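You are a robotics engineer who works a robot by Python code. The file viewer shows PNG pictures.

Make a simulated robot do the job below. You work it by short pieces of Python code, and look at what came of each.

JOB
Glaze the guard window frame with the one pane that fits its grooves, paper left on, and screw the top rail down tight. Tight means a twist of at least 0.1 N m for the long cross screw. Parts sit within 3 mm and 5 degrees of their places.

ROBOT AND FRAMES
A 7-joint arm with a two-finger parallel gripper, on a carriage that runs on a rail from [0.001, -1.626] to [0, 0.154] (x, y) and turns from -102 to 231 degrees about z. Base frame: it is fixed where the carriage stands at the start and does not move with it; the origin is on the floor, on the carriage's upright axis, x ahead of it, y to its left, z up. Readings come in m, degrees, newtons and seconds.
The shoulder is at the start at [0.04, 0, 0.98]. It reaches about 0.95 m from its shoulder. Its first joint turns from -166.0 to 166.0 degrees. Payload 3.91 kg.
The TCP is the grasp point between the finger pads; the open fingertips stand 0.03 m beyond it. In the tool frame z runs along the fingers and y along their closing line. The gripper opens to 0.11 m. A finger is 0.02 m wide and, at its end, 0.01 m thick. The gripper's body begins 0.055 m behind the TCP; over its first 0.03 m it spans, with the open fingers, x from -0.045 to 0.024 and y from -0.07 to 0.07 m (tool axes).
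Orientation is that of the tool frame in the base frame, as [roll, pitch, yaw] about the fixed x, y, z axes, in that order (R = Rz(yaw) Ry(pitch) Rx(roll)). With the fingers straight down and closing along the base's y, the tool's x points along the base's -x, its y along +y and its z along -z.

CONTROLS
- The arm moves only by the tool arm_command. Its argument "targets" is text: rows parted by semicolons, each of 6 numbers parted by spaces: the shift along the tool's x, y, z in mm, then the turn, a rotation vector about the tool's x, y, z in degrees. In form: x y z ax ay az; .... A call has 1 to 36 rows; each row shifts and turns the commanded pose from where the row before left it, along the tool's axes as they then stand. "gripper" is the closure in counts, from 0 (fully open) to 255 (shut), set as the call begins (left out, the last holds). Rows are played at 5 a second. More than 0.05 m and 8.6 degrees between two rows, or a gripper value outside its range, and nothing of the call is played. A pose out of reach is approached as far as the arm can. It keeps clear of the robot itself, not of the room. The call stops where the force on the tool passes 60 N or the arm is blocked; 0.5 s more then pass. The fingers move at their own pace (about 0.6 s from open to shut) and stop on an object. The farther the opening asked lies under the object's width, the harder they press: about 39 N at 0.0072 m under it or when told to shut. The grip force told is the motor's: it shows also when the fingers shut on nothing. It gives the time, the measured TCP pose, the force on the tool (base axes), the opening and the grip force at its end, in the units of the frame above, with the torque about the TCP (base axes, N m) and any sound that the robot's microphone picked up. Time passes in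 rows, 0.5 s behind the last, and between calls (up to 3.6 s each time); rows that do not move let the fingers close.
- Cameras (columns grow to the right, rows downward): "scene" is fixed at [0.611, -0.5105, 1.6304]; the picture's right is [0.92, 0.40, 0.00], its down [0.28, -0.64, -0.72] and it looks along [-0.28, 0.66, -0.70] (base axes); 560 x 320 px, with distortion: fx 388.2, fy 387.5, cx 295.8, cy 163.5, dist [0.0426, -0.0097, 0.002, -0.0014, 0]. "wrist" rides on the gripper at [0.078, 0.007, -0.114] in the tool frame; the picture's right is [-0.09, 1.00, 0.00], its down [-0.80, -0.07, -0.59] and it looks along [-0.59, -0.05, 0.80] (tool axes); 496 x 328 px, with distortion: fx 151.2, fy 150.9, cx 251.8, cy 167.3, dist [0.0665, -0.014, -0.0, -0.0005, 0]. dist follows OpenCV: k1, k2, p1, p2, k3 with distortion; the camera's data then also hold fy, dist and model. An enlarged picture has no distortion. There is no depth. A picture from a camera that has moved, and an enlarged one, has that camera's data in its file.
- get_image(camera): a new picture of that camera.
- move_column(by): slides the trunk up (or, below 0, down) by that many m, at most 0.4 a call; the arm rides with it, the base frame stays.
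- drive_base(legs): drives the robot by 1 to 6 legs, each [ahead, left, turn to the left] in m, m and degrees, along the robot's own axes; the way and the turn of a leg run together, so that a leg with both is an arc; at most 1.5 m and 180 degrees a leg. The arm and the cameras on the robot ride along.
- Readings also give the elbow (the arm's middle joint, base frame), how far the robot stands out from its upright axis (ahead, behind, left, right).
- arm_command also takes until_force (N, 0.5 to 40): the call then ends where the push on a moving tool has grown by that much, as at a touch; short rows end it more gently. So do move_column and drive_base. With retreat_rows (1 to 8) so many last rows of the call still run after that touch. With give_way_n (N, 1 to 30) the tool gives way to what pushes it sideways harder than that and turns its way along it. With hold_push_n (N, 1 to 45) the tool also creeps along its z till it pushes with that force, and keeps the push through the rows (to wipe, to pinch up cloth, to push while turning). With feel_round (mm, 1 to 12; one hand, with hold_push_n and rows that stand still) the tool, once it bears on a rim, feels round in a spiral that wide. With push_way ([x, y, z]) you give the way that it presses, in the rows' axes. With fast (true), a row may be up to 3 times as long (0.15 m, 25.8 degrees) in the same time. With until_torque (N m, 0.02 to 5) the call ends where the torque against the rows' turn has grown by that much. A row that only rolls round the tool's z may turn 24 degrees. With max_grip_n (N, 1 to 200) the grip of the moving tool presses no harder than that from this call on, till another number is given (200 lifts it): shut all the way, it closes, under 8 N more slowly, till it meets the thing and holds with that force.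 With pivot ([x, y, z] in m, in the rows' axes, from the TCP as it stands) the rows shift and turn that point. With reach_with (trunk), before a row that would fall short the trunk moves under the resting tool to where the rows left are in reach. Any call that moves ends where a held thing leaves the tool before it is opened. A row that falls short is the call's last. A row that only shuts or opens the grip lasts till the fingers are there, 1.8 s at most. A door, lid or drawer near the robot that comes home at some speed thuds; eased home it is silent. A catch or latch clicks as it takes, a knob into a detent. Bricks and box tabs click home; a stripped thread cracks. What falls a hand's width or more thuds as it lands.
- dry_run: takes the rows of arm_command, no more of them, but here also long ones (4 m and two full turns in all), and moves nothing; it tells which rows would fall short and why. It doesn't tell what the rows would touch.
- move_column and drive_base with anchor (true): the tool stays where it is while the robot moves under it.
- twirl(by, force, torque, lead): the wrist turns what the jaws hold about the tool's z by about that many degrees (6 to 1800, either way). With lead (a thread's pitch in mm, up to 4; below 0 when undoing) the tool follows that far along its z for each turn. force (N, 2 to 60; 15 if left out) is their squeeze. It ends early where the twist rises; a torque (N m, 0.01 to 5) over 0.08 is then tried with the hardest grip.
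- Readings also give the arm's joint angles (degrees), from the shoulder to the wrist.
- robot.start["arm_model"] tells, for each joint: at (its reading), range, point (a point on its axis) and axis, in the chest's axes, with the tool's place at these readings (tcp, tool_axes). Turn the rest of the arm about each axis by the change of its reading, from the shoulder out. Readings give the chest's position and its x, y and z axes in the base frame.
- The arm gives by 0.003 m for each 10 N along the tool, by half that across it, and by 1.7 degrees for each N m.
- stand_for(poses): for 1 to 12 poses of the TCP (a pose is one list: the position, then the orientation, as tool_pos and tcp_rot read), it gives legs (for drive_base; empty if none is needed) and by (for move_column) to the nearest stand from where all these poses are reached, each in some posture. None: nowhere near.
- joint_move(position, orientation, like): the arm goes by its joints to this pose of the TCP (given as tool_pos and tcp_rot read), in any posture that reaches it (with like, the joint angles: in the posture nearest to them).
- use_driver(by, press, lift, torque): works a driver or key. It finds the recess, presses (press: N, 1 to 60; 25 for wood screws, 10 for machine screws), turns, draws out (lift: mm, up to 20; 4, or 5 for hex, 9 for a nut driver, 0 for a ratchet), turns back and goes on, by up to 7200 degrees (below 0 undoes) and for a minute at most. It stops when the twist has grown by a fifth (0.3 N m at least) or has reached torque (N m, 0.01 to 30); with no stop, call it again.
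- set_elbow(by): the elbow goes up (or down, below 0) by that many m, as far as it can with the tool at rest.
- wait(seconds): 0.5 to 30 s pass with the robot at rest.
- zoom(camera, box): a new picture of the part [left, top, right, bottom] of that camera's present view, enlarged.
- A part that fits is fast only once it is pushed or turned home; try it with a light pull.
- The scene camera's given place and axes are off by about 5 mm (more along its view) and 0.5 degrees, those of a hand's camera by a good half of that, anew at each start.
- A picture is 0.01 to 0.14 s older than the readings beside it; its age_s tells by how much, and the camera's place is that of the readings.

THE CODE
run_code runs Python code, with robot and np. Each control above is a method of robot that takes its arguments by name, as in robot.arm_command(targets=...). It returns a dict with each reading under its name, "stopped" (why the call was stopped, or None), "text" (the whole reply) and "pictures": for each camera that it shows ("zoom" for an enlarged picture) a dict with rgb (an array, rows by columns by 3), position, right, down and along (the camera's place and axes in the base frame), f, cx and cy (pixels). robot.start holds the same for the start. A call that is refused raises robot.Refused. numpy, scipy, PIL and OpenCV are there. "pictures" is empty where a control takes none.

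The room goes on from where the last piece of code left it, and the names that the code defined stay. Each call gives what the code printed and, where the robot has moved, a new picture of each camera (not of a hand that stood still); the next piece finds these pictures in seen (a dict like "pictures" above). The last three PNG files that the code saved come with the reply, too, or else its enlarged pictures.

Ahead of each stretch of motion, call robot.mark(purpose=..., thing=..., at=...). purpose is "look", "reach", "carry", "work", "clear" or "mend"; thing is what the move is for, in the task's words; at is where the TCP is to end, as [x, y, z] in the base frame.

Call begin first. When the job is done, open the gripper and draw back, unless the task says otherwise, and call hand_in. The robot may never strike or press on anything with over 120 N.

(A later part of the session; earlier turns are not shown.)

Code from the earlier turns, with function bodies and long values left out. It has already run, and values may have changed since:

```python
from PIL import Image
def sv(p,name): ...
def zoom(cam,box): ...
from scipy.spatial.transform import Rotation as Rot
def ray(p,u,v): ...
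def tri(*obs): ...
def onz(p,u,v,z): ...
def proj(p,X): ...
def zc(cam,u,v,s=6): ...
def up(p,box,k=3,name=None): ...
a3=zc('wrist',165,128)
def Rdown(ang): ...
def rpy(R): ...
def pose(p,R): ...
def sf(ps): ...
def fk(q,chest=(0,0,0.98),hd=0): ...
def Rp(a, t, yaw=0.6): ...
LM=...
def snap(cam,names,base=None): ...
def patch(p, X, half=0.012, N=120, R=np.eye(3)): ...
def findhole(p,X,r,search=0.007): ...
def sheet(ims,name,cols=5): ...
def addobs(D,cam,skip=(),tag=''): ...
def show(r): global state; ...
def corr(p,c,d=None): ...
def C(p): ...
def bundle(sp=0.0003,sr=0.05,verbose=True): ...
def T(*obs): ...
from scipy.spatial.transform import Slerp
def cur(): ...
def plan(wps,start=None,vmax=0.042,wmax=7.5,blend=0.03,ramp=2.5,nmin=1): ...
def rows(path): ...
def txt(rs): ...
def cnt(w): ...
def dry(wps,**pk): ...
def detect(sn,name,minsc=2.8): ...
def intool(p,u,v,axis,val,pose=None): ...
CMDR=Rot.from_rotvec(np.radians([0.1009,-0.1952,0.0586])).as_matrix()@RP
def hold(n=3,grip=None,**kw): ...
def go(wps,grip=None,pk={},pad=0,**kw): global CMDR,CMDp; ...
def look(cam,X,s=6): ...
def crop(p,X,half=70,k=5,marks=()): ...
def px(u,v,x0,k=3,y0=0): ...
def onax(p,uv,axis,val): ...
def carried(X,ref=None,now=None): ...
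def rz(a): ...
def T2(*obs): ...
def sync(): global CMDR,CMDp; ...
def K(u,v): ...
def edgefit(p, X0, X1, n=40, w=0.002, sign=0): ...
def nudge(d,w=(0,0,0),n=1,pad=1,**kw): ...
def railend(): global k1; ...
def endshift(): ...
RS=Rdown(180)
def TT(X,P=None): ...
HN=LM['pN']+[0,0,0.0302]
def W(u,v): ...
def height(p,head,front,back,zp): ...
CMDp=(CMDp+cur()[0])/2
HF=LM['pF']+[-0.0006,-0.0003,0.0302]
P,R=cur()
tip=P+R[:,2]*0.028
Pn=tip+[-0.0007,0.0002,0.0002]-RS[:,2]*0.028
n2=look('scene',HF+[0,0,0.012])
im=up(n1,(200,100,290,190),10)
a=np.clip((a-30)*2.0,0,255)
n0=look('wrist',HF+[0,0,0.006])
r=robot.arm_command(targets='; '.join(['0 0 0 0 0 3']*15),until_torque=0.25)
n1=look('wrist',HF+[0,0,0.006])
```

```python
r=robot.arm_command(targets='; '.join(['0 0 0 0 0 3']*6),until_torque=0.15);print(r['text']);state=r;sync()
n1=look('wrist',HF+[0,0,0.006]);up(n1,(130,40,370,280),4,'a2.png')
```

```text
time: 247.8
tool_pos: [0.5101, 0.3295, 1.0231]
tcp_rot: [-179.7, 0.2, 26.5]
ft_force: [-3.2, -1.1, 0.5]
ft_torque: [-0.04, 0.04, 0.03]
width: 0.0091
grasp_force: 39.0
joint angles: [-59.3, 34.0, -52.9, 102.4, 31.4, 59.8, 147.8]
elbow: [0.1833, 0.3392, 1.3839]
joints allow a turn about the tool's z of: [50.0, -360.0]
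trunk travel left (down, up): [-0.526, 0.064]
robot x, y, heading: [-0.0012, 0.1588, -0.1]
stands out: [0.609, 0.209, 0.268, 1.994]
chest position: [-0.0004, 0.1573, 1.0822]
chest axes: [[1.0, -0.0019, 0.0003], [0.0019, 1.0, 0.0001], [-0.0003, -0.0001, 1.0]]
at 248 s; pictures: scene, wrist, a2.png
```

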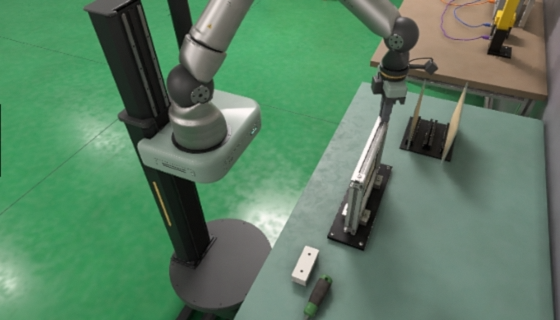

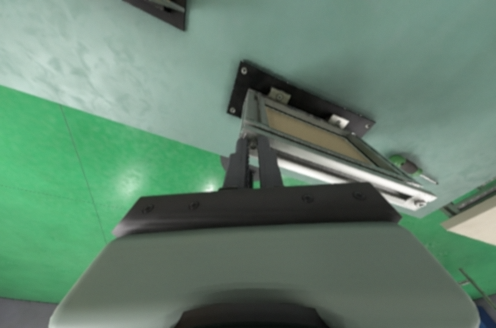

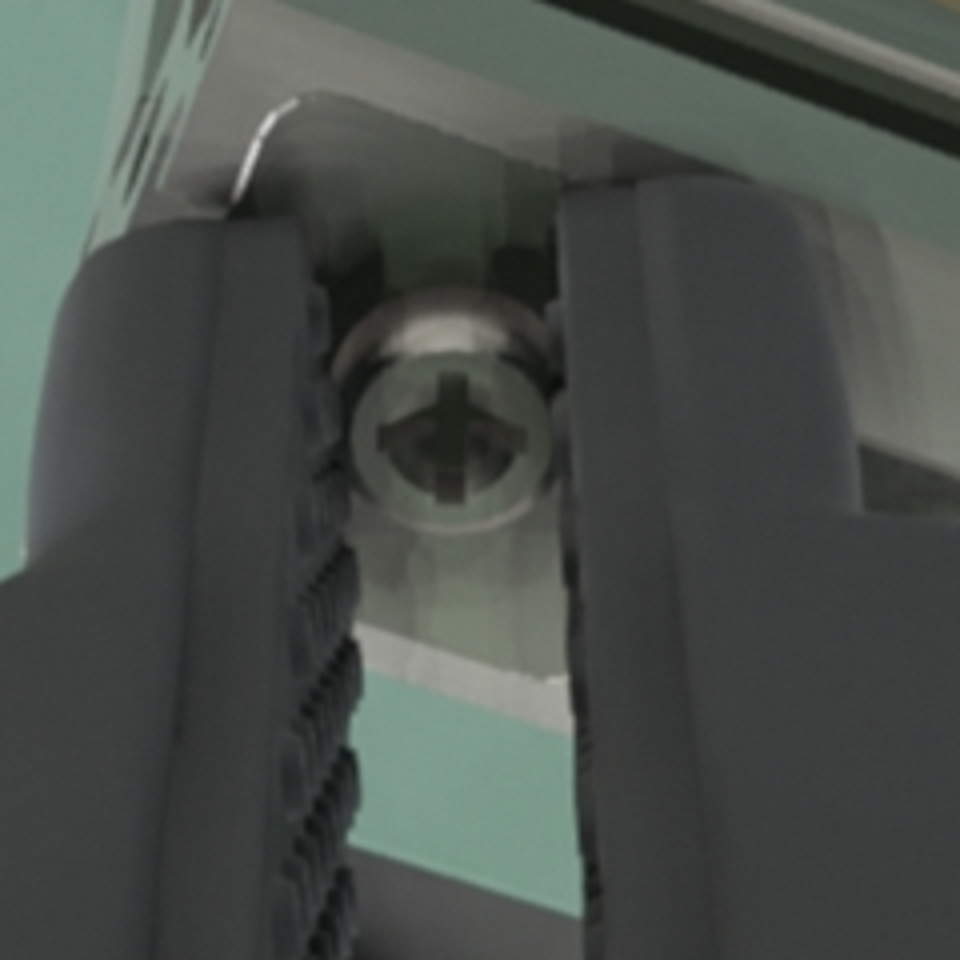

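```python
robot.mark(purpose='clear',thing='the second screw, seated finger-tight',at=[0.510,0.33,1.045])
r=hold(2,cnt(0.019));sync()
wps=[(CMDp+[0,0,0.025],CMDR),([0.51,0.215,1.052],Rdown(120)),([HN[0],HN[1],1.048],Rdown(210)),([HN[0],HN[1],1.033],Rdown(215))]
print(robot.dry_run(targets=txt(rows(plan(wps,start=(CMDp,CMDR),wmax=8.3))))['text'])
robot.mark(purpose='reach',thing='the first screw',at=[float(HN[0]),float(HN[1]),1.023])
r=go(wps,pad=1,pk=dict(blend=0.02,wmax=8.3))
n1=look('wrist',HN+[0,0,0.008]);n2=look('scene',HN+[0,0,0.012])
up(n1,(130,40,370,280),4,'a1.png');up(n2,(200,70,360,250),6,'a2.png')
n3=look('scene',HF+[0,0,0.003]);up(n3,(230,110,330,210),10,'a3.png')
```

```text
{'time': 248.6, 'stopped': None, 'tool_pos': [0.5102, 0.3295, 1.0232], 'tcp_rot': [-179.7, 0.2, 26.4], 'ft_force': [0.8, -0.3, 0.5], 'ft_torque': [-0.02, 0.03, 0.02], 'width': 0.0193, 'grasp_force': 0.1, 'joint angles': [-59.3, 34.0, -53.0, 102.4, 31.4, 59.9, 148.0]}
meas-cmd [0.1 0.  0.1] [ 0.   0.  -0.1]
every row is in reach
{'time': 254.2, 'stopped': None, 'tool_pos': [0.5096, 0.1006, 1.0326], 'tcp_rot': [-179.9, 0.0, -145.0], 'ft_force': [-0.1, 0.4, 0.1], 'ft_torque': [-0.03, 0.0, 0.0], 'width': 0.0193, 'grasp_force': 0.1, 'joint angles': [-9.3, 20.7, -19.7, 107.6, 8.7, 53.1, -49.6]}
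rows 27 err mm [-0.291   0.9204 -0.4   ] deg [-0.0819 -0.0574 -0.    ]
at 254 s; pictures: scene, wrist, a1.png, a2.png, a3.png
```

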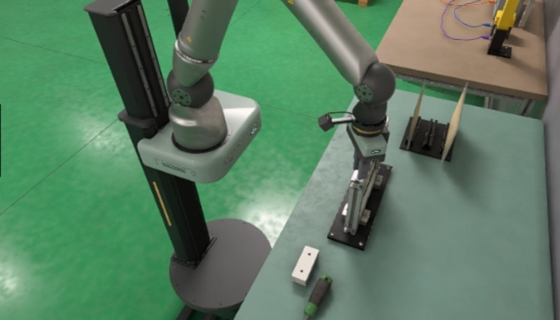

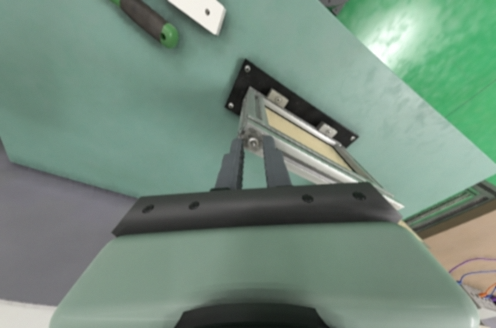

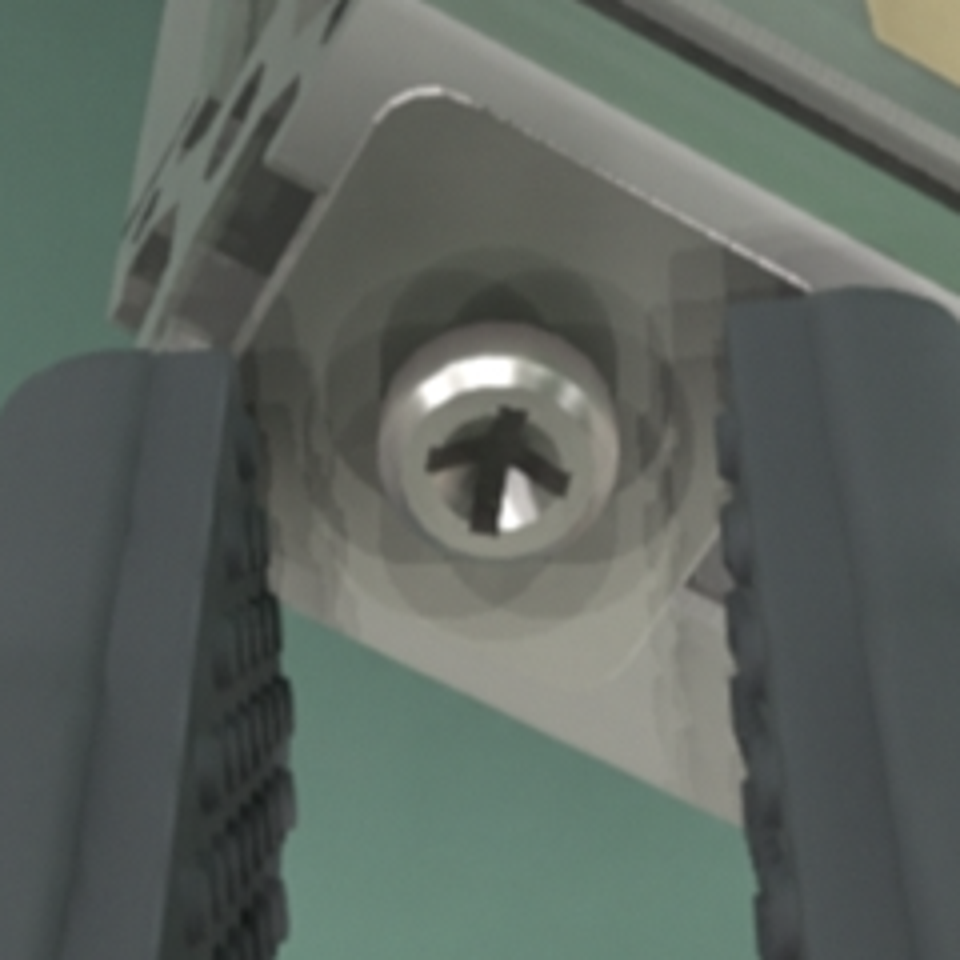

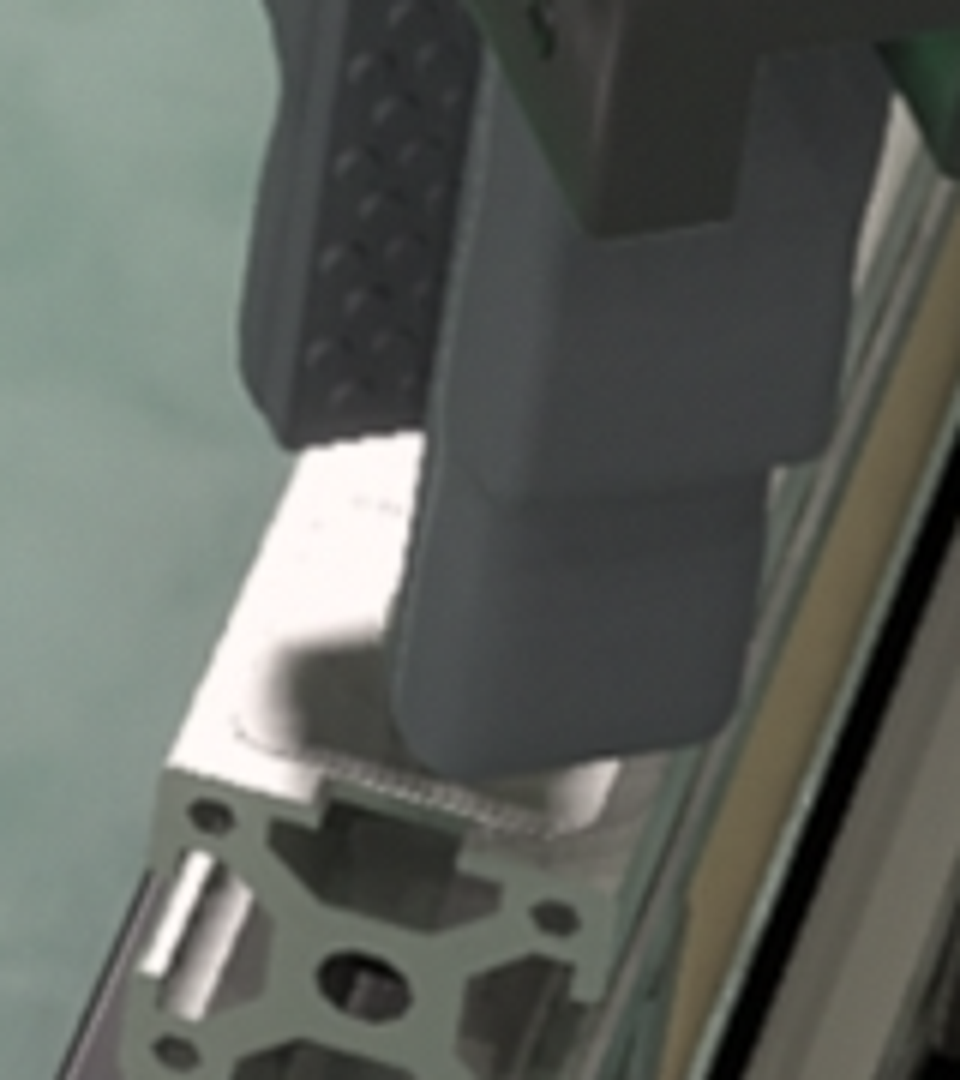

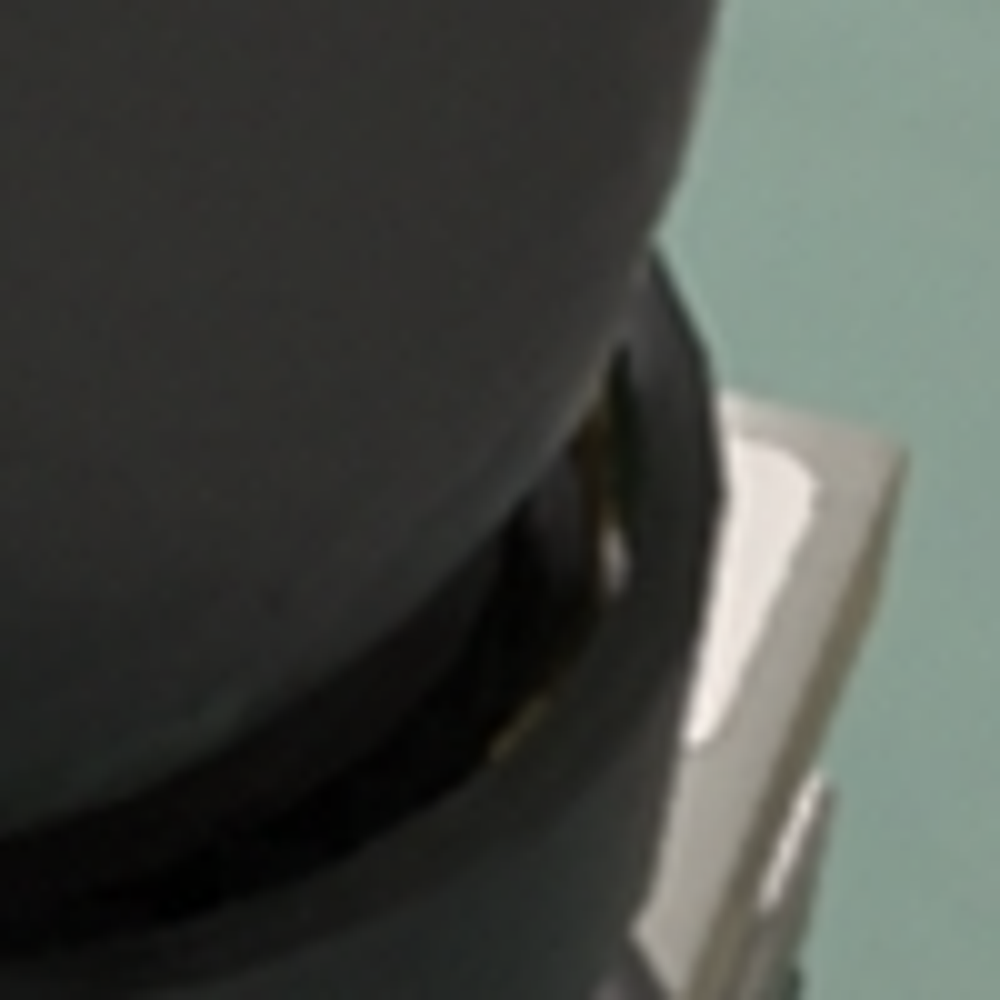

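```python
a=intool(n1,*W(229,348),2,0.028);b=intool(n1,*W(729,311),2,0.028);off=(a+b)/2-[0.010,0,0.028]
hb=intool(n1,*W(498,472),2,cur()[0][2]-0.9999)-off;print('head rel. fingers',hb,off)
P,R=cur();d=R@np.array([hb[0],hb[1],0]);print(d)
robot.mark(purpose='work',thing='the first screw: run it down to its seat',at=[float(HN[0]),float(HN[1]),1.0228])
r=go([(CMDp+[d[0],d[1],-0.0096],CMDR)],pk=dict(vmax=0.004,ramp=1),until_force=2.5,pad=1)
n1=look('wrist',HN+[0,0,0.006]);up(n1,(130,40,370,280),4,'a1.png')
```

```text
head rel. fingers [0.0007 0.0001 0.0327] [-0.0011  0.0001  0.    ]
[-0.0006 -0.0003 -0.    ]
{'time': 255.6, 'stopped': None, 'tool_pos': [0.5103, 0.1004, 1.0234], 'tcp_rot': [180.0, 0.1, -145.1], 'ft_force': [0.5, 0.1, -0.1], 'ft_torque': [0.01, 0.02, 0.04], 'width': 0.0193, 'grasp_force': 0.1, 'joint angles': [-9.1, 21.5, -19.5, 108.2, 9.0, 51.7, -49.8]}
rows 5 err mm [1.0211 1.056  0.    ] deg [ 0.0573 -0.082  -0.1   ]
at 256 s; pictures: scene, wrist, a1.png
```

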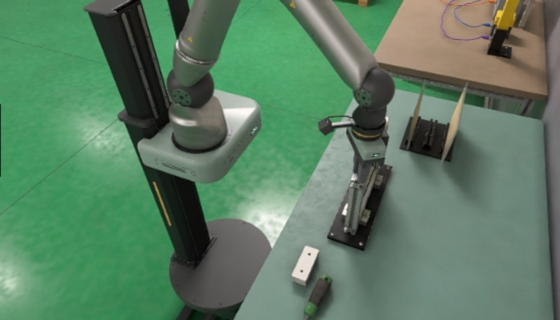

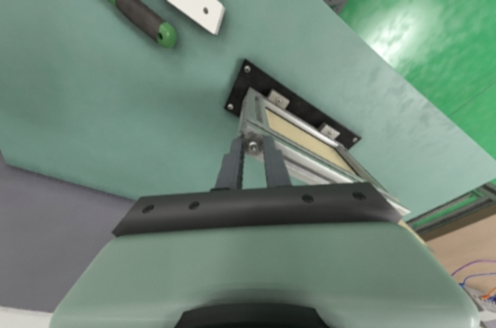

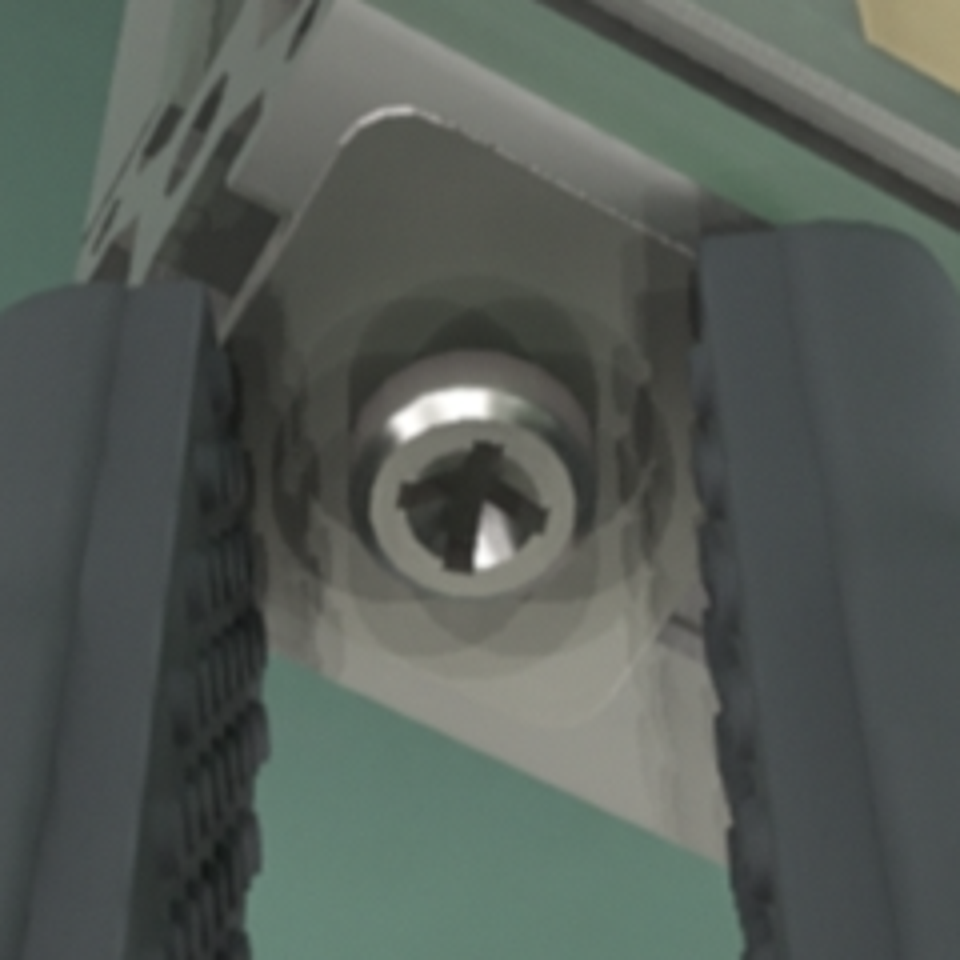

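```python
r=robot.twirl(by=720,force=25,lead=0.3);print(r['text']);state=r;sync()
n1=look('wrist',HN+[0,0,0.006]);up(n1,(130,40,370,280),4,'a1.png')
dv1=look('scene',[0.495,-0.11,0.797],6);up(dv1,(0,0,560,318),2,'a2.png')
dv2=look('scene',[0.51,0.1,1.2],3);up(dv2,(0,0,560,318),2,'a3.png')
```

```text
time: 292.1
tool_pos: [0.5101, 0.1004, 1.0224]
tcp_rot: [-179.8, -0.2, 34.0]
ft_force: [0.2, 0.7, -0.2]
mean force: [-0.35, -0.41, -0.33]
ft_torque: [0.0, -0.02, -0.02]
width: 0.0177
grasp_force: 0.2
joint angles: [-29.8, 27.2, -46.5, 108.3, 24.4, 54.7, 117.9]
elbow: [0.2238, 0.2336, 1.408]
trunk travel left (down, up): [-0.526, 0.064]
robot x, y, heading: [-0.0012, 0.1588, -0.1]
stands out: [0.604, 0.209, 0.269, 1.994]
chest position: [-0.0001, 0.1574, 1.0822]
chest axes: [[1.0, -0.0019, 0.0], [0.0019, 1.0, 0.0], [0.0, 0.0, 1.0]]
fingers rolled: 720.0
strokes: 5
at 292 s; pictures: scene, wrist, a1.png, a2.png, a3.png
```

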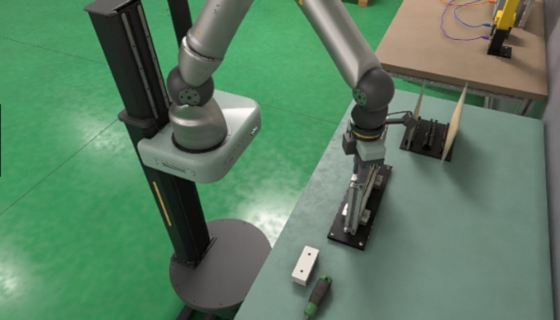

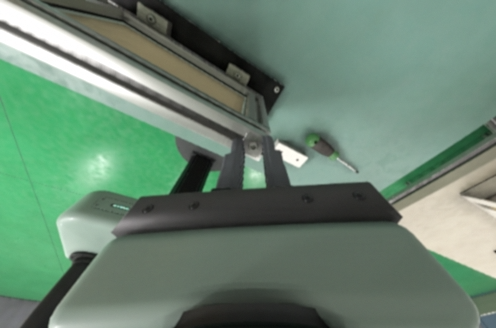

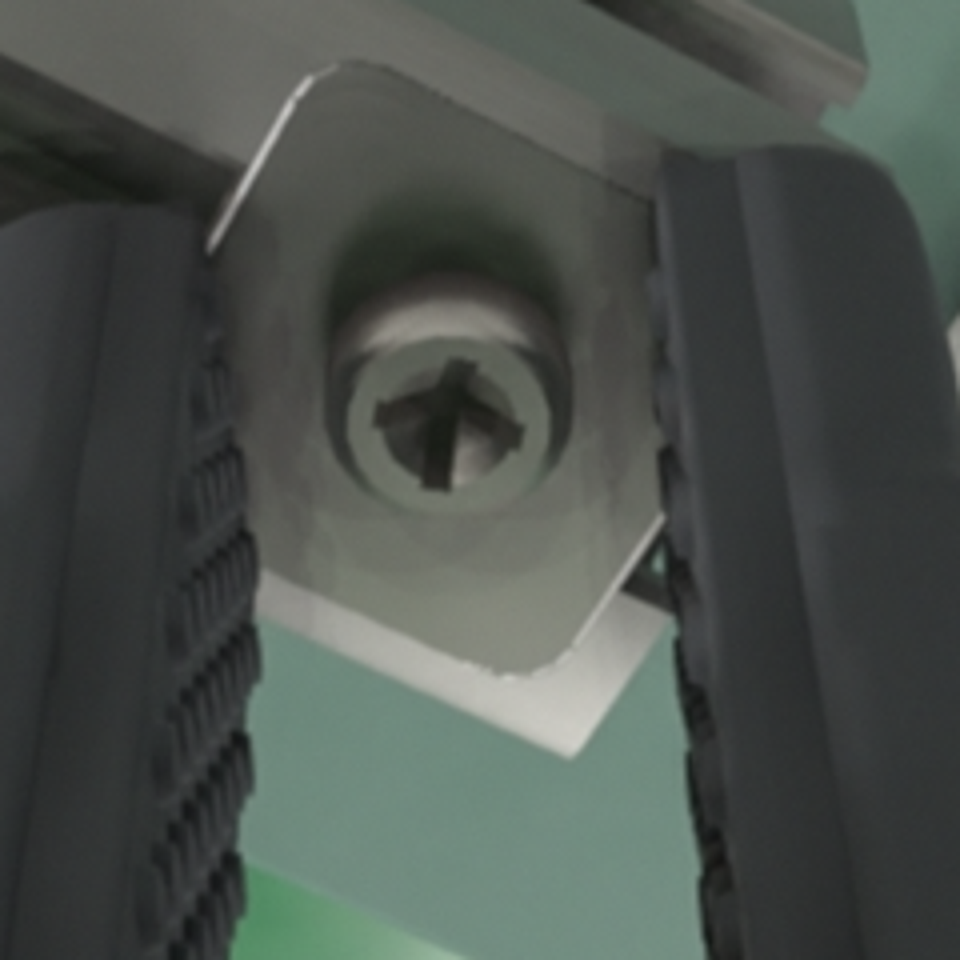

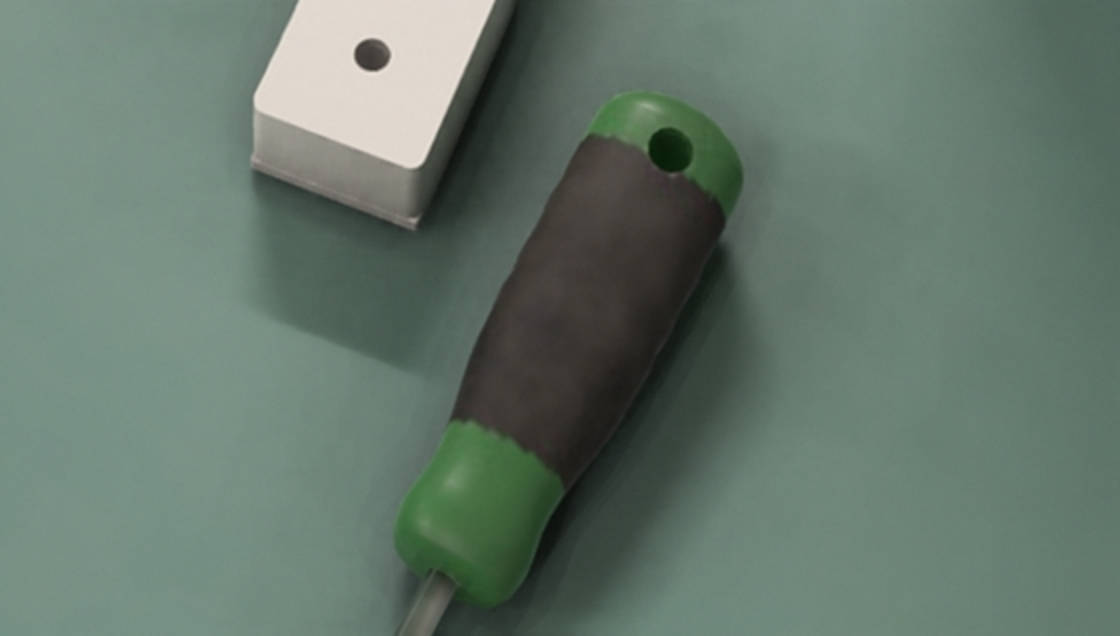

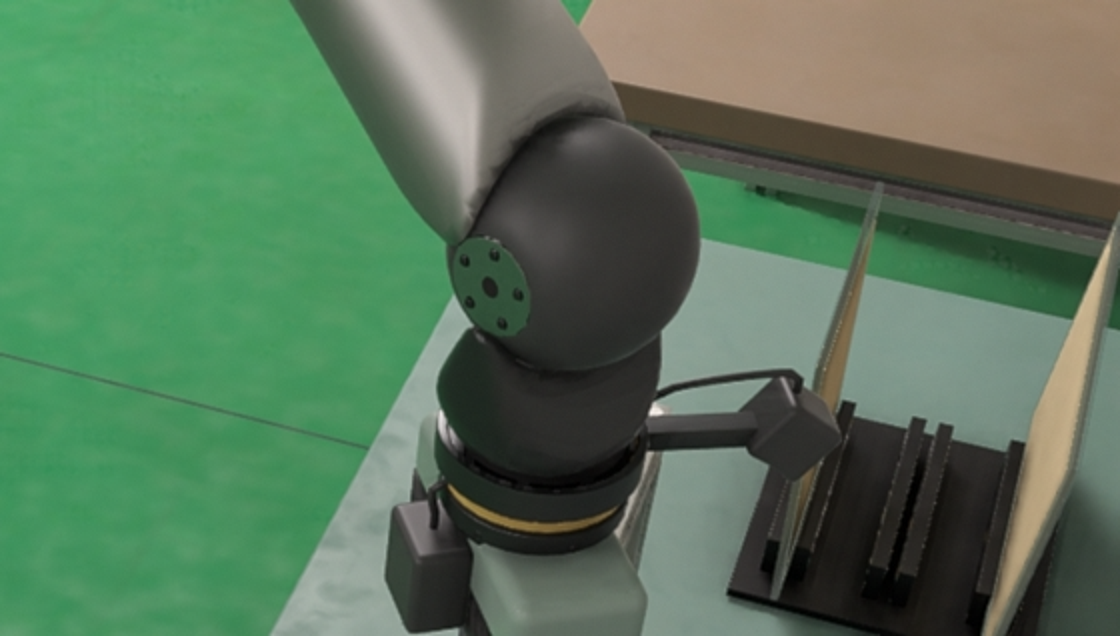

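```python
r=robot.arm_command(targets='0 0 0 0 0 0; 0 0 0 0 0 0',gripper=255);show(r)
r=robot.arm_command(targets='; '.join(['0 0 0 0 0 6']*6),until_torque=0.2);show(r);sync()
n1=look('wrist',HN+[0,0,0.006]);up(n1,(130,40,370,280),4,'a1.png')
```

```text
{'time': 292.9, 'stopped': None, 'tool_pos': [0.5101, 0.1003, 1.0224], 'tcp_rot': [-179.8, -0.2, 34.0], 'ft_force': [-0.2, 0.7, 0.5], 'ft_torque': [0.02, -0.01, -0.04], 'width': 0.0094, 'grasp_force': 39.4, 'joint angles': [-29.8, 27.2, -46.5, 108.3, 24.4, 54.7, 117.8]}
{'time': 295.3, 'stopped': None, 'tool_pos': [0.5103, 0.1003, 1.0226], 'tcp_rot': [-179.7, -0.4, -1.8], 'ft_force': [0.0, -0.6, 3.6], 'ft_torque': [0.0, 0.01, 0.1], 'width': 0.0094, 'grasp_force': 39.3, 'joint angles': [-35.5, 30.3, -54.7, 108.4, 30.0, 56.4, 149.0]}
at 295 s; pictures: scene, wrist, a1.png
```

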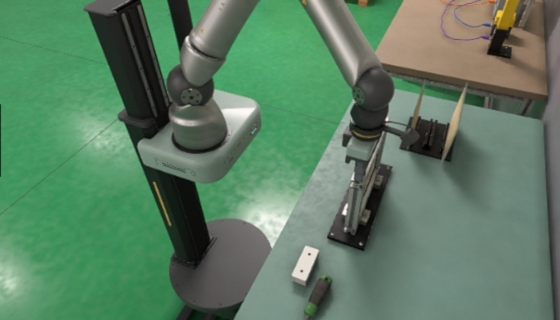

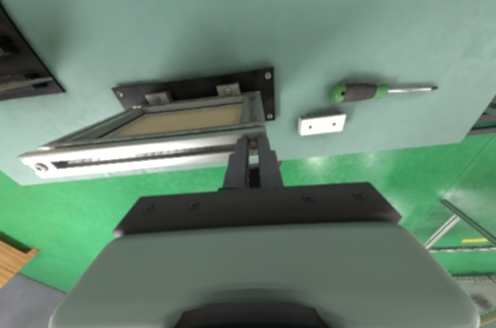

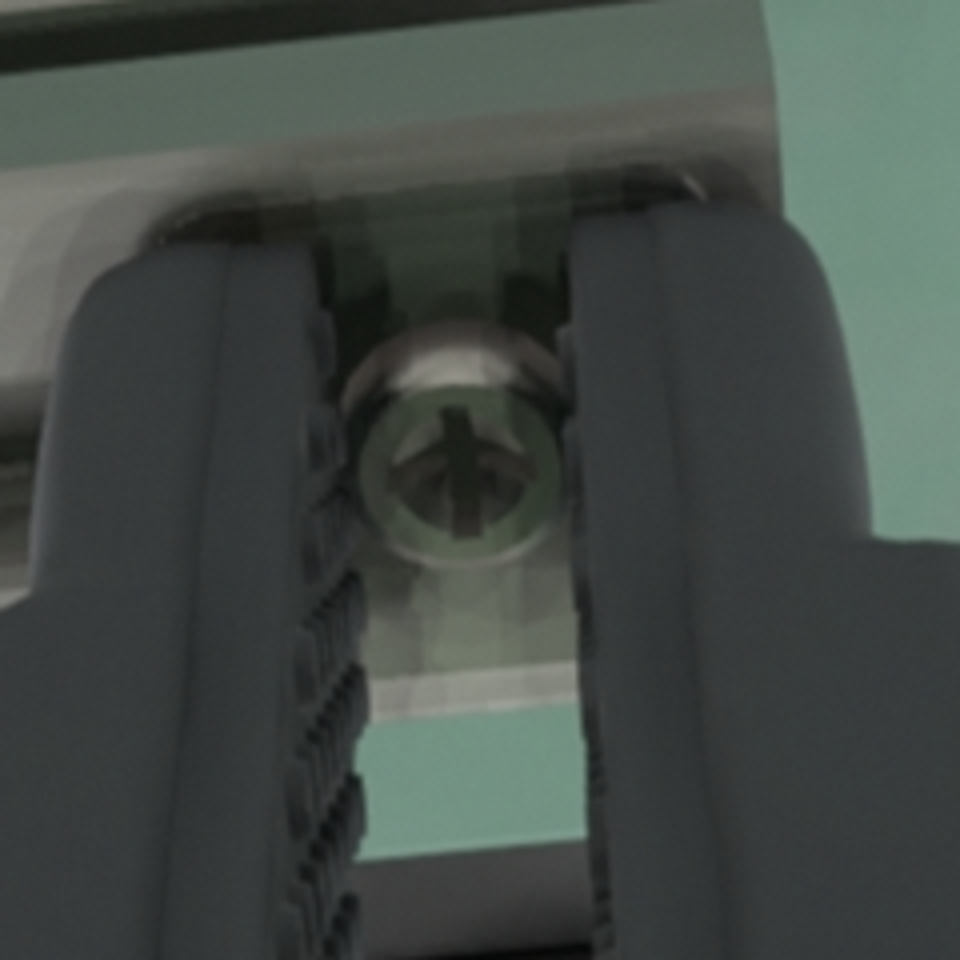

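```python
dw=zc('wrist',385,92,4);up(dw,(0,60,496,260),2,'a1.png')
dw2=zc('wrist',420,90,6);up(dw2,(280,110,440,210),6,'a2.png')
for uv in ((443,578),(418,636)): print('shaft',onax(dv1,px(*uv,0,2),2,0.797))
print('a3 tip',onax(a3,px(125,513,0,2),2,0.797),'shaft root',onax(a3,px(412,526,0,2),2,0.797))
print('root',T2((dv1,px(443,578,0,2)),(a3,px(412,526,0,2))))
# wrist ball radius
Wc=cur()[0]-cur()[1][:,2]*0.205;print('ball r',127/2*((Wc-C(dv2)['position'])@C(dv2)['along'])/dv2['f'],proj(C(dv2),Wc)*2)
```

```text
shaft [ 0.4905 -0.159   0.797 ]
shaft [ 0.4903 -0.1708  0.797 ]
a3 tip [ 0.4746 -0.2513  0.797 ] shaft root [ 0.4877 -0.1605  0.797 ]
root (array([ 0.4892, -0.1598,  0.797 ]), array([1.5845, 1.5845]))
ball r 0.03943340439309925 [[569.884  244.9927]]
at 295 s; pictures: a1.png, a2.png
```

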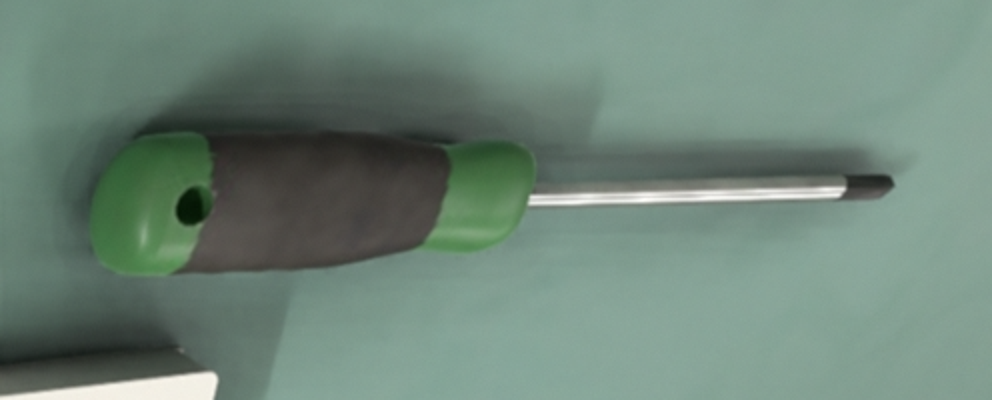

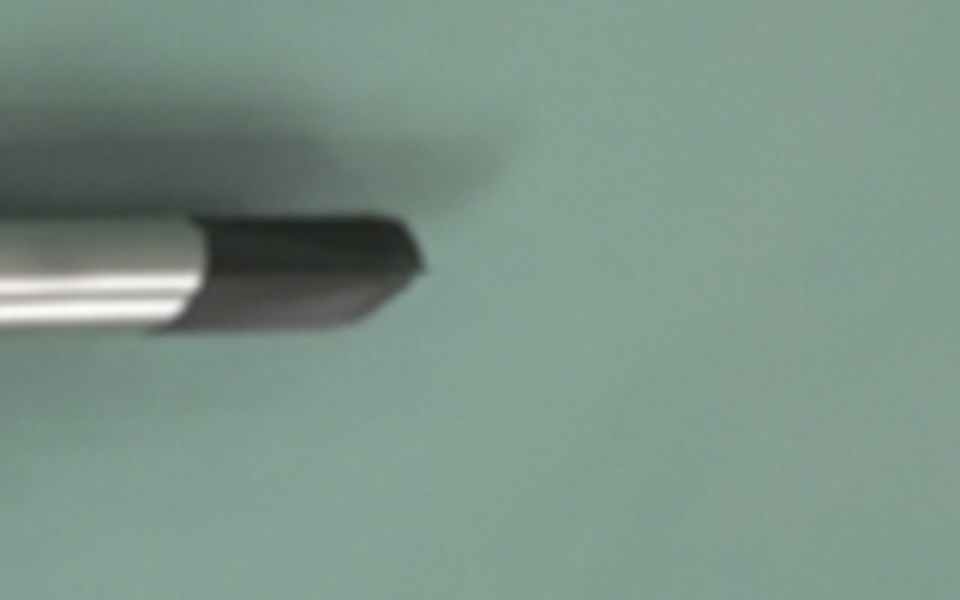

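```python
tipD,e=T2((dw2,px(426,270,280,6,110)),(a3,px(124,513,0,2)));print('tip',tipD,e)
bl,e=T2((dw,px(844,187,0,2,60)),(a3,px(164,514,0,2)));print('black start',bl,e)
hole,e=T2((dw,px(193,205,0,2,60)),(dv1,px(670,149,0,2)));print('hang hole',hole,e)
root,e=T2((dw,px(525,195,0,2,60)),(dv1,px(441,584,0,2)),(a3,px(420,526,0,2)));print('root',root,e)
# handle outline in the scene picture
for l,rr in (((586,135),(728,215)),((515,268),(672,335)),((485,325),(640,393)),((452,420),(564,490)),((396,520),(530,573))):
    a=onax(dv1,px(*l,0,2),2,0.798);b=onax(dv1,px(*rr,0,2),2,0.798);print((a+b)/2,np.linalg.norm(a-b))
print('rear',onax(dw,px(90,215,0,2,60),2,0.799))
print('block corners',onax(dv1,px(417,230,0,2),2,0.782),onax(dv1,px(251,167,0,2),2,0.782))
```

```text
tip [ 0.4788 -0.2603  0.7886] [0.8574 0.8574]
black start [ 0.4802 -0.2471  0.7888] [0.8493 0.8493]
hang hole [ 0.5022 -0.0711  0.8141] [0.0966 0.0966]
root [ 0.4899 -0.1604  0.796 ] [1.84   0.7867 1.7744]
[ 0.4994 -0.0685  0.798 ] 0.03172496240834728
[ 0.4971 -0.0981  0.798 ] 0.032406141636728246
[ 0.4958 -0.1113  0.798 ] 0.03185052365815668
[ 0.4931 -0.1329  0.798 ] 0.024555122493367488
[ 0.4918 -0.1525  0.798 ] 0.02634139068030336
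rear [ 0.4992 -0.0535  0.799 ]
block corners [ 0.4577 -0.0894  0.782 ] [ 0.4222 -0.0897  0.782 ]
at 295 s; pictures: none, as the robot has not moved
```

```python
rear=np.array([0.5008,-0.053,0.7995]);uD=tipD-rear;uD/=np.linalg.norm(uD)
nD=np.array([0,0,-1.]);nD-=uD*(nD@uD);nD/=np.linalg.norm(nD)
al=np.radians(49);zt_=np.cos(al)*uD+np.sin(al)*nD;xt_=np.sin(al)*uD-np.cos(al)*nD
RD=np.stack([xt_,np.cross(zt_,xt_),zt_],1)
GD=rear+uD*((-0.1415-rear[1])/uD[1]);GD[2]=0.7958;PD=GD-zt_*0.0223;print(uD,GD,PD,rpy(RD))
def boxdist(X,lo=(0.4945,0.0845,0.78),hi=(0.525,0.345,0.999)): return np.linalg.norm(np.maximum(0,np.maximum(np.array(lo)-X,X-np.array(hi))))
def clear(path):
    m={}
    for p,R in path:
        for n,o,rad in (('ball',(0,0,-0.205),0.042),('flange',(0,0,-0.135),0.045),('cam',(0.088,0.007,-0.125),0.025),('box',(-0.035,0,-0.075),0.028),('b+',(0,0.055,-0.075),0.035),('b-',(0,-0.055,-0.075),0.035),('tip',(0,0,0.02),0.0)):
            m[n]=min(m.get(n,9),round((boxdist(p+R@np.array(o))-rad)*1000))
    return m
tl=Rot.from_rotvec(np.cross([0,0,-1.],zt_)*0.3).as_matrix()
wps=[(CMDp+[0,0,0.035],CMDR),([0.505,0.03,1.065],Rdown(85)),([0.497,-0.08,1.03],tl@Rdown(175)),(PD+[0,0,0.12],RD),(PD+[0,0,0.065],RD)]
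pk=dict(wmax=13,blend=0.025)
path=plan(wps+[(PD,RD)],start=(CMDp,CMDR),**pk);print(len(path),clear(path[3:]),robot.dry_run(targets=txt(rows(path)))['text'])
```

```text
[-0.1056 -0.993  -0.0522] [ 0.4914 -0.1415  0.7958] [ 0.4928 -0.1278  0.8134] [-180.      -38.01    -96.0719]
28 {'ball': 9, 'flange': 9, 'cam': 9, 'box': 9, 'b+': 9, 'b-': 9, 'tip': 9} every row is in reach
at 295 s; pictures: scene, wrist
```

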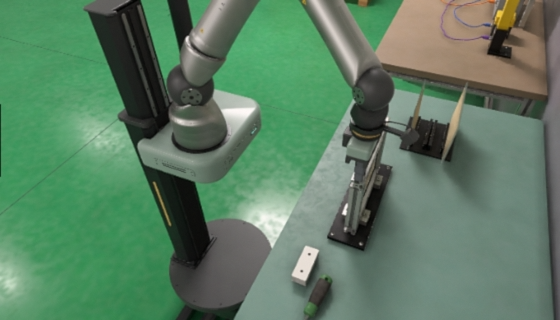

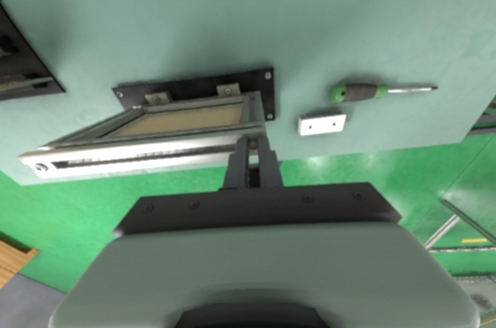

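```python
def clear(path):
    m={}
    for p,R in path:
        for n,o,rad in (('ball',(0,0,-0.205),0.042),('flange',(0,0,-0.135),0.045),('cam',(0.088,0.007,-0.125),0.025),('box',(-0.035,0,-0.075),0.028),('b+',(0,0.055,-0.075),0.035),('b-',(0,-0.055,-0.075),0.035),('tip',(0,0,0.02),0.0)):
            m[n]=min(m.get(n,9999),round((boxdist(p+R@np.array(o))-rad)*1000))
    return m
c=clear(path[3:]);print(c)
if min(c.values())>=20:
    robot.mark(purpose='clear',thing='the first screw, seated finger-tight',at=[float(v) for v in CMDp+[0,0,0.035]])
    r=hold(2,cnt(0.046))
    robot.mark(purpose='reach',thing='the screwdriver',at=[float(v) for v in PD])
    r=go(wps,pk=pk,pad=1,fast=True)
    q1=look('wrist',GD+uD*0.03,2.5);up(q1,(100,0,400,324),3,'a1.png')
    sN=look('scene',HN+[0,0,0.003]);up(sN,(230,115,330,215),10,'a2.png')
    sF=look('scene',HF+[0,0,0.003]);up(sF,(230,110,330,210),10,'a3.png')
```

```text
{'ball': 45, 'flange': 85, 'cam': 150, 'box': 108, 'b+': 88, 'b-': 100, 'tip': 40}
{'time': 296.0, 'stopped': None, 'tool_pos': [0.5089, 0.099, 1.0221], 'tcp_rot': [-179.6, -0.4, -1.8], 'ft_force': [0.0, -0.6, 0.2], 'ft_torque': [0.02, -0.02, 0.02], 'width': 0.0463, 'grasp_force': 0.0, 'joint angles': [-35.4, 30.4, -54.6, 108.4, 30.1, 56.4, 148.9]}
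meas-cmd [-1.4 -1.3 -0.5] [ 0.0999 -0.0031  0.0007]
{'time': 301.8, 'stopped': None, 'tool_pos': [0.4937, -0.1289, 0.8772], 'tcp_rot': [179.6, -37.8, -95.5], 'ft_force': [0.2, -0.3, -0.3], 'ft_torque': [0.01, 0.0, 0.0], 'width': 0.0463, 'grasp_force': 0.1, 'joint angles': [1.0, 45.2, -23.0, 108.1, -46.1, 30.0, -60.3]}
rows 27 err mm [ 0.8615 -1.0553 -1.1703] deg [0.2407 0.2928 0.3262]
at 302 s; pictures: scene, wrist, a1.png, a2.png, a3.png
```

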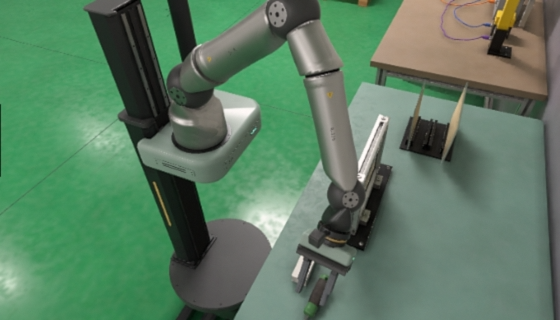

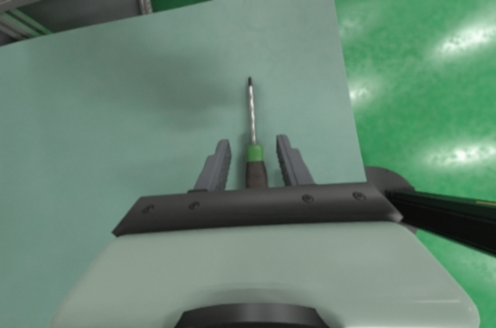

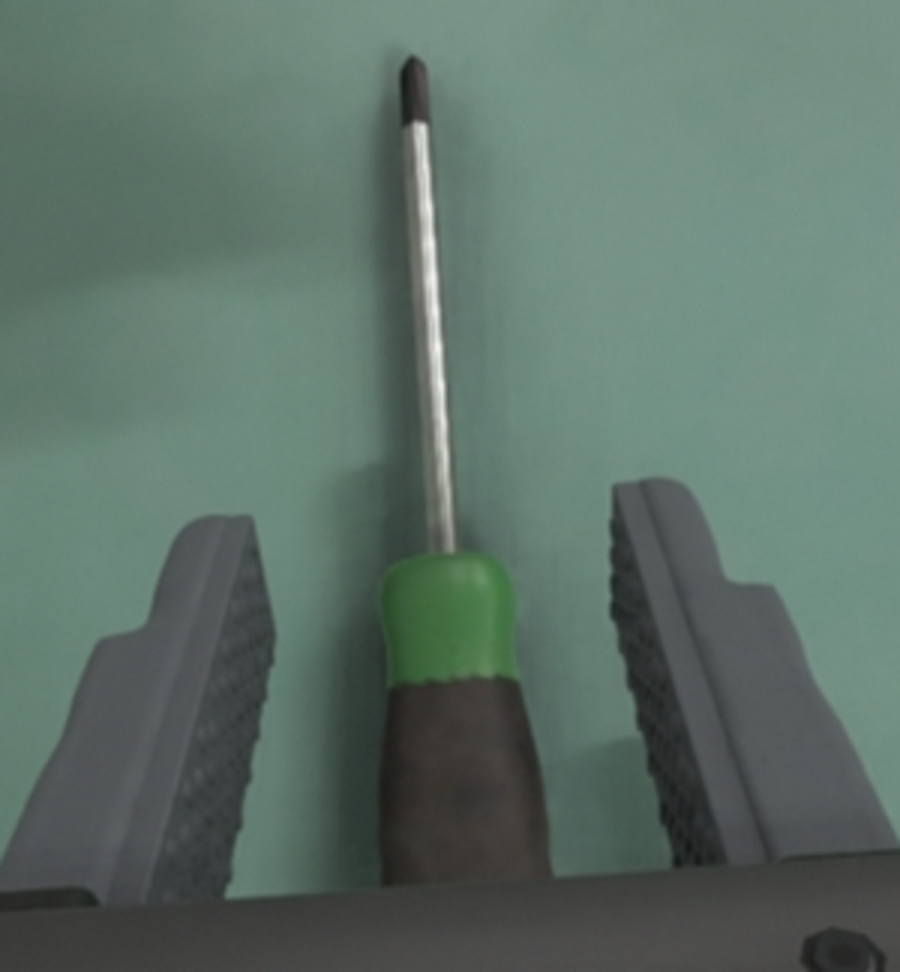

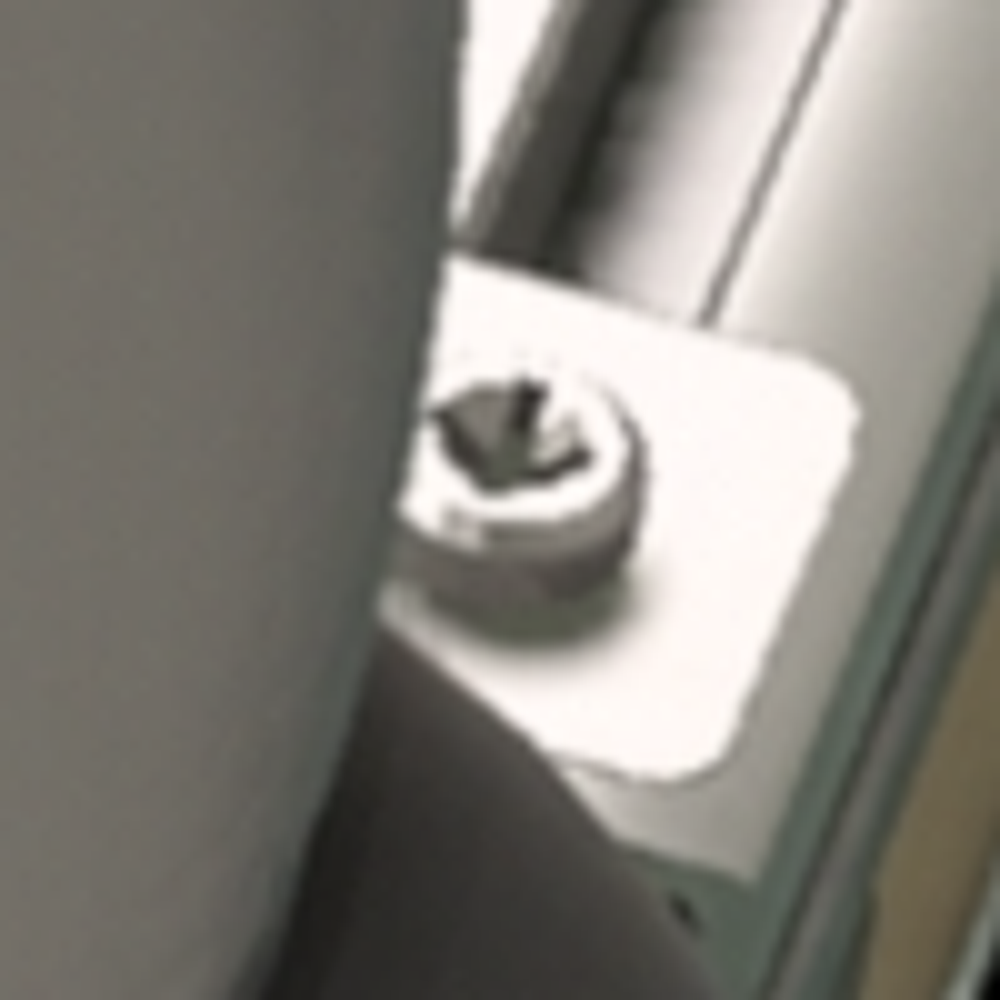

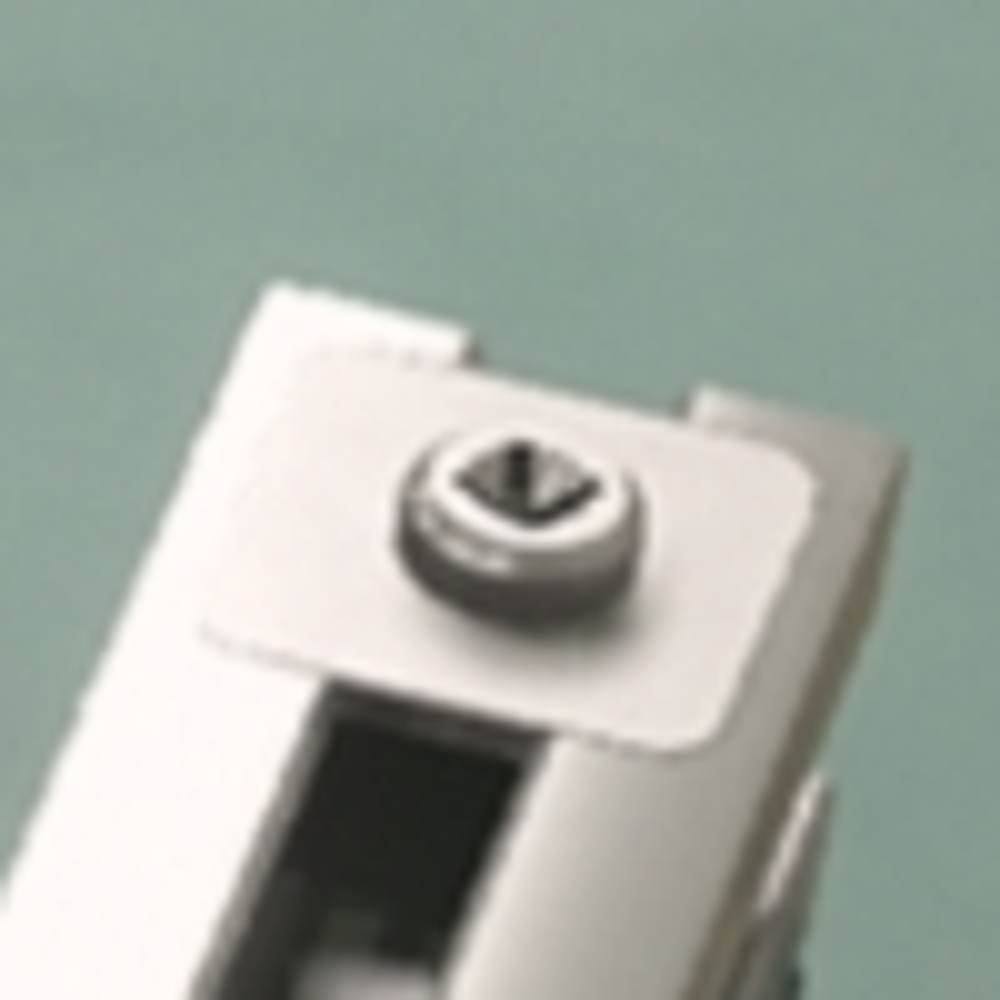

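```python
TN=onax(sN,px(510,434,230,10,115),1,LM['pN'][1]);TF=onax(sF,px(527,483,230,10,110),1,LM['pF'][1]);print('head tops',TN,TF,(TN[2]-HN[2])*1000,(TF[2]-HF[2])*1000)
def Q(u,v):return px(u,v,100,3,0)
tq,e=T2((q1,Q(413,54)),(dw2,px(426,270,280,6,110)),(a3,px(124,513,0,2)));print('tip',tq,e)
for l,rr in (((383,590),(512,580)),((382,610),(515,600)),((386,640),(515,630)),((388,665),(516,655)),((389,690),(519,679)),((385,720),(527,708)),((381,760),(538,747)),((380,830),(549,816))):
    a=onax(q1,Q(*l),2,0.7962);b=onax(q1,Q(*rr),2,0.7962);print((a+b)/2,np.linalg.norm(a-b))
a=intool(q1,*Q(251,516),2,0.028);b=intool(q1,*Q(614,486),2,0.028);print('finger off',(a+b)/2-[0.010,0,0.028])
print(state['elbow'])
```

```text
head tops [0.5099 0.0997 0.9979] [0.5095 0.3299 0.9979] 3.6580766467574355 3.631385861076697
tip [ 0.479  -0.2587  0.7893] [1.4684 1.4842 0.8395]
[ 0.4913 -0.1508  0.7962] 0.024668562416515136
[ 0.4918 -0.147   0.7962] 0.025421548418749954
[ 0.4924 -0.1413  0.7962] 0.024648717871998176
[ 0.493  -0.1366  0.7962] 0.02444894503793141
[ 0.4934 -0.1319  0.7962] 0.024832828691803005
[ 0.494  -0.1263  0.7962] 0.027111860069422802
[ 0.4947 -0.1188  0.7962] 0.029950289716570638
[ 0.4961 -0.1057  0.7962] 0.03220263533714785
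finger off [-0.001   0.0001  0.    ]
[0.3348, 0.1387, 1.325]
at 302 s; pictures: none, as the robot has not moved
```

```python
GD=np.array([0.4922,-0.143,0.7958]);PD=GD-RD[:,2]*0.0223
CMDp=(CMDp+cur()[0])/2
CMDR=Slerp([0,1],Rot.from_matrix([CMDR,cur()[1]]))(0.6).as_matrix()
r=go([(PD+[0,0,0.0005],RD)],pk=dict(vmax=0.018),pad=1)
q2=look('wrist',GD+uD*0.03,2.5);up(q2,(100,0,400,324),3,'a1.png')
q3=look('scene',GD,6);up(q3,(140,30,420,318),3,'a2.png')
```

```text
{'time': 303.5, 'stopped': None, 'tool_pos': [0.4938, -0.1296, 0.8147], 'tcp_rot': [179.8, -38.3, -96.0], 'ft_force': [-0.4, -0.3, -0.3], 'ft_torque': [-0.01, 0.01, 0.0], 'width': 0.0463, 'grasp_force': 0.1, 'joint angles': [-0.8, 54.5, -25.1, 106.0, -47.7, 24.3, -53.3]}
rows 8 err mm [ 0.1474 -0.2553  0.8297] deg [-0.2719  0.1869 -0.0517]
at 304 s; pictures: scene, wrist, a1.png, a2.png
```

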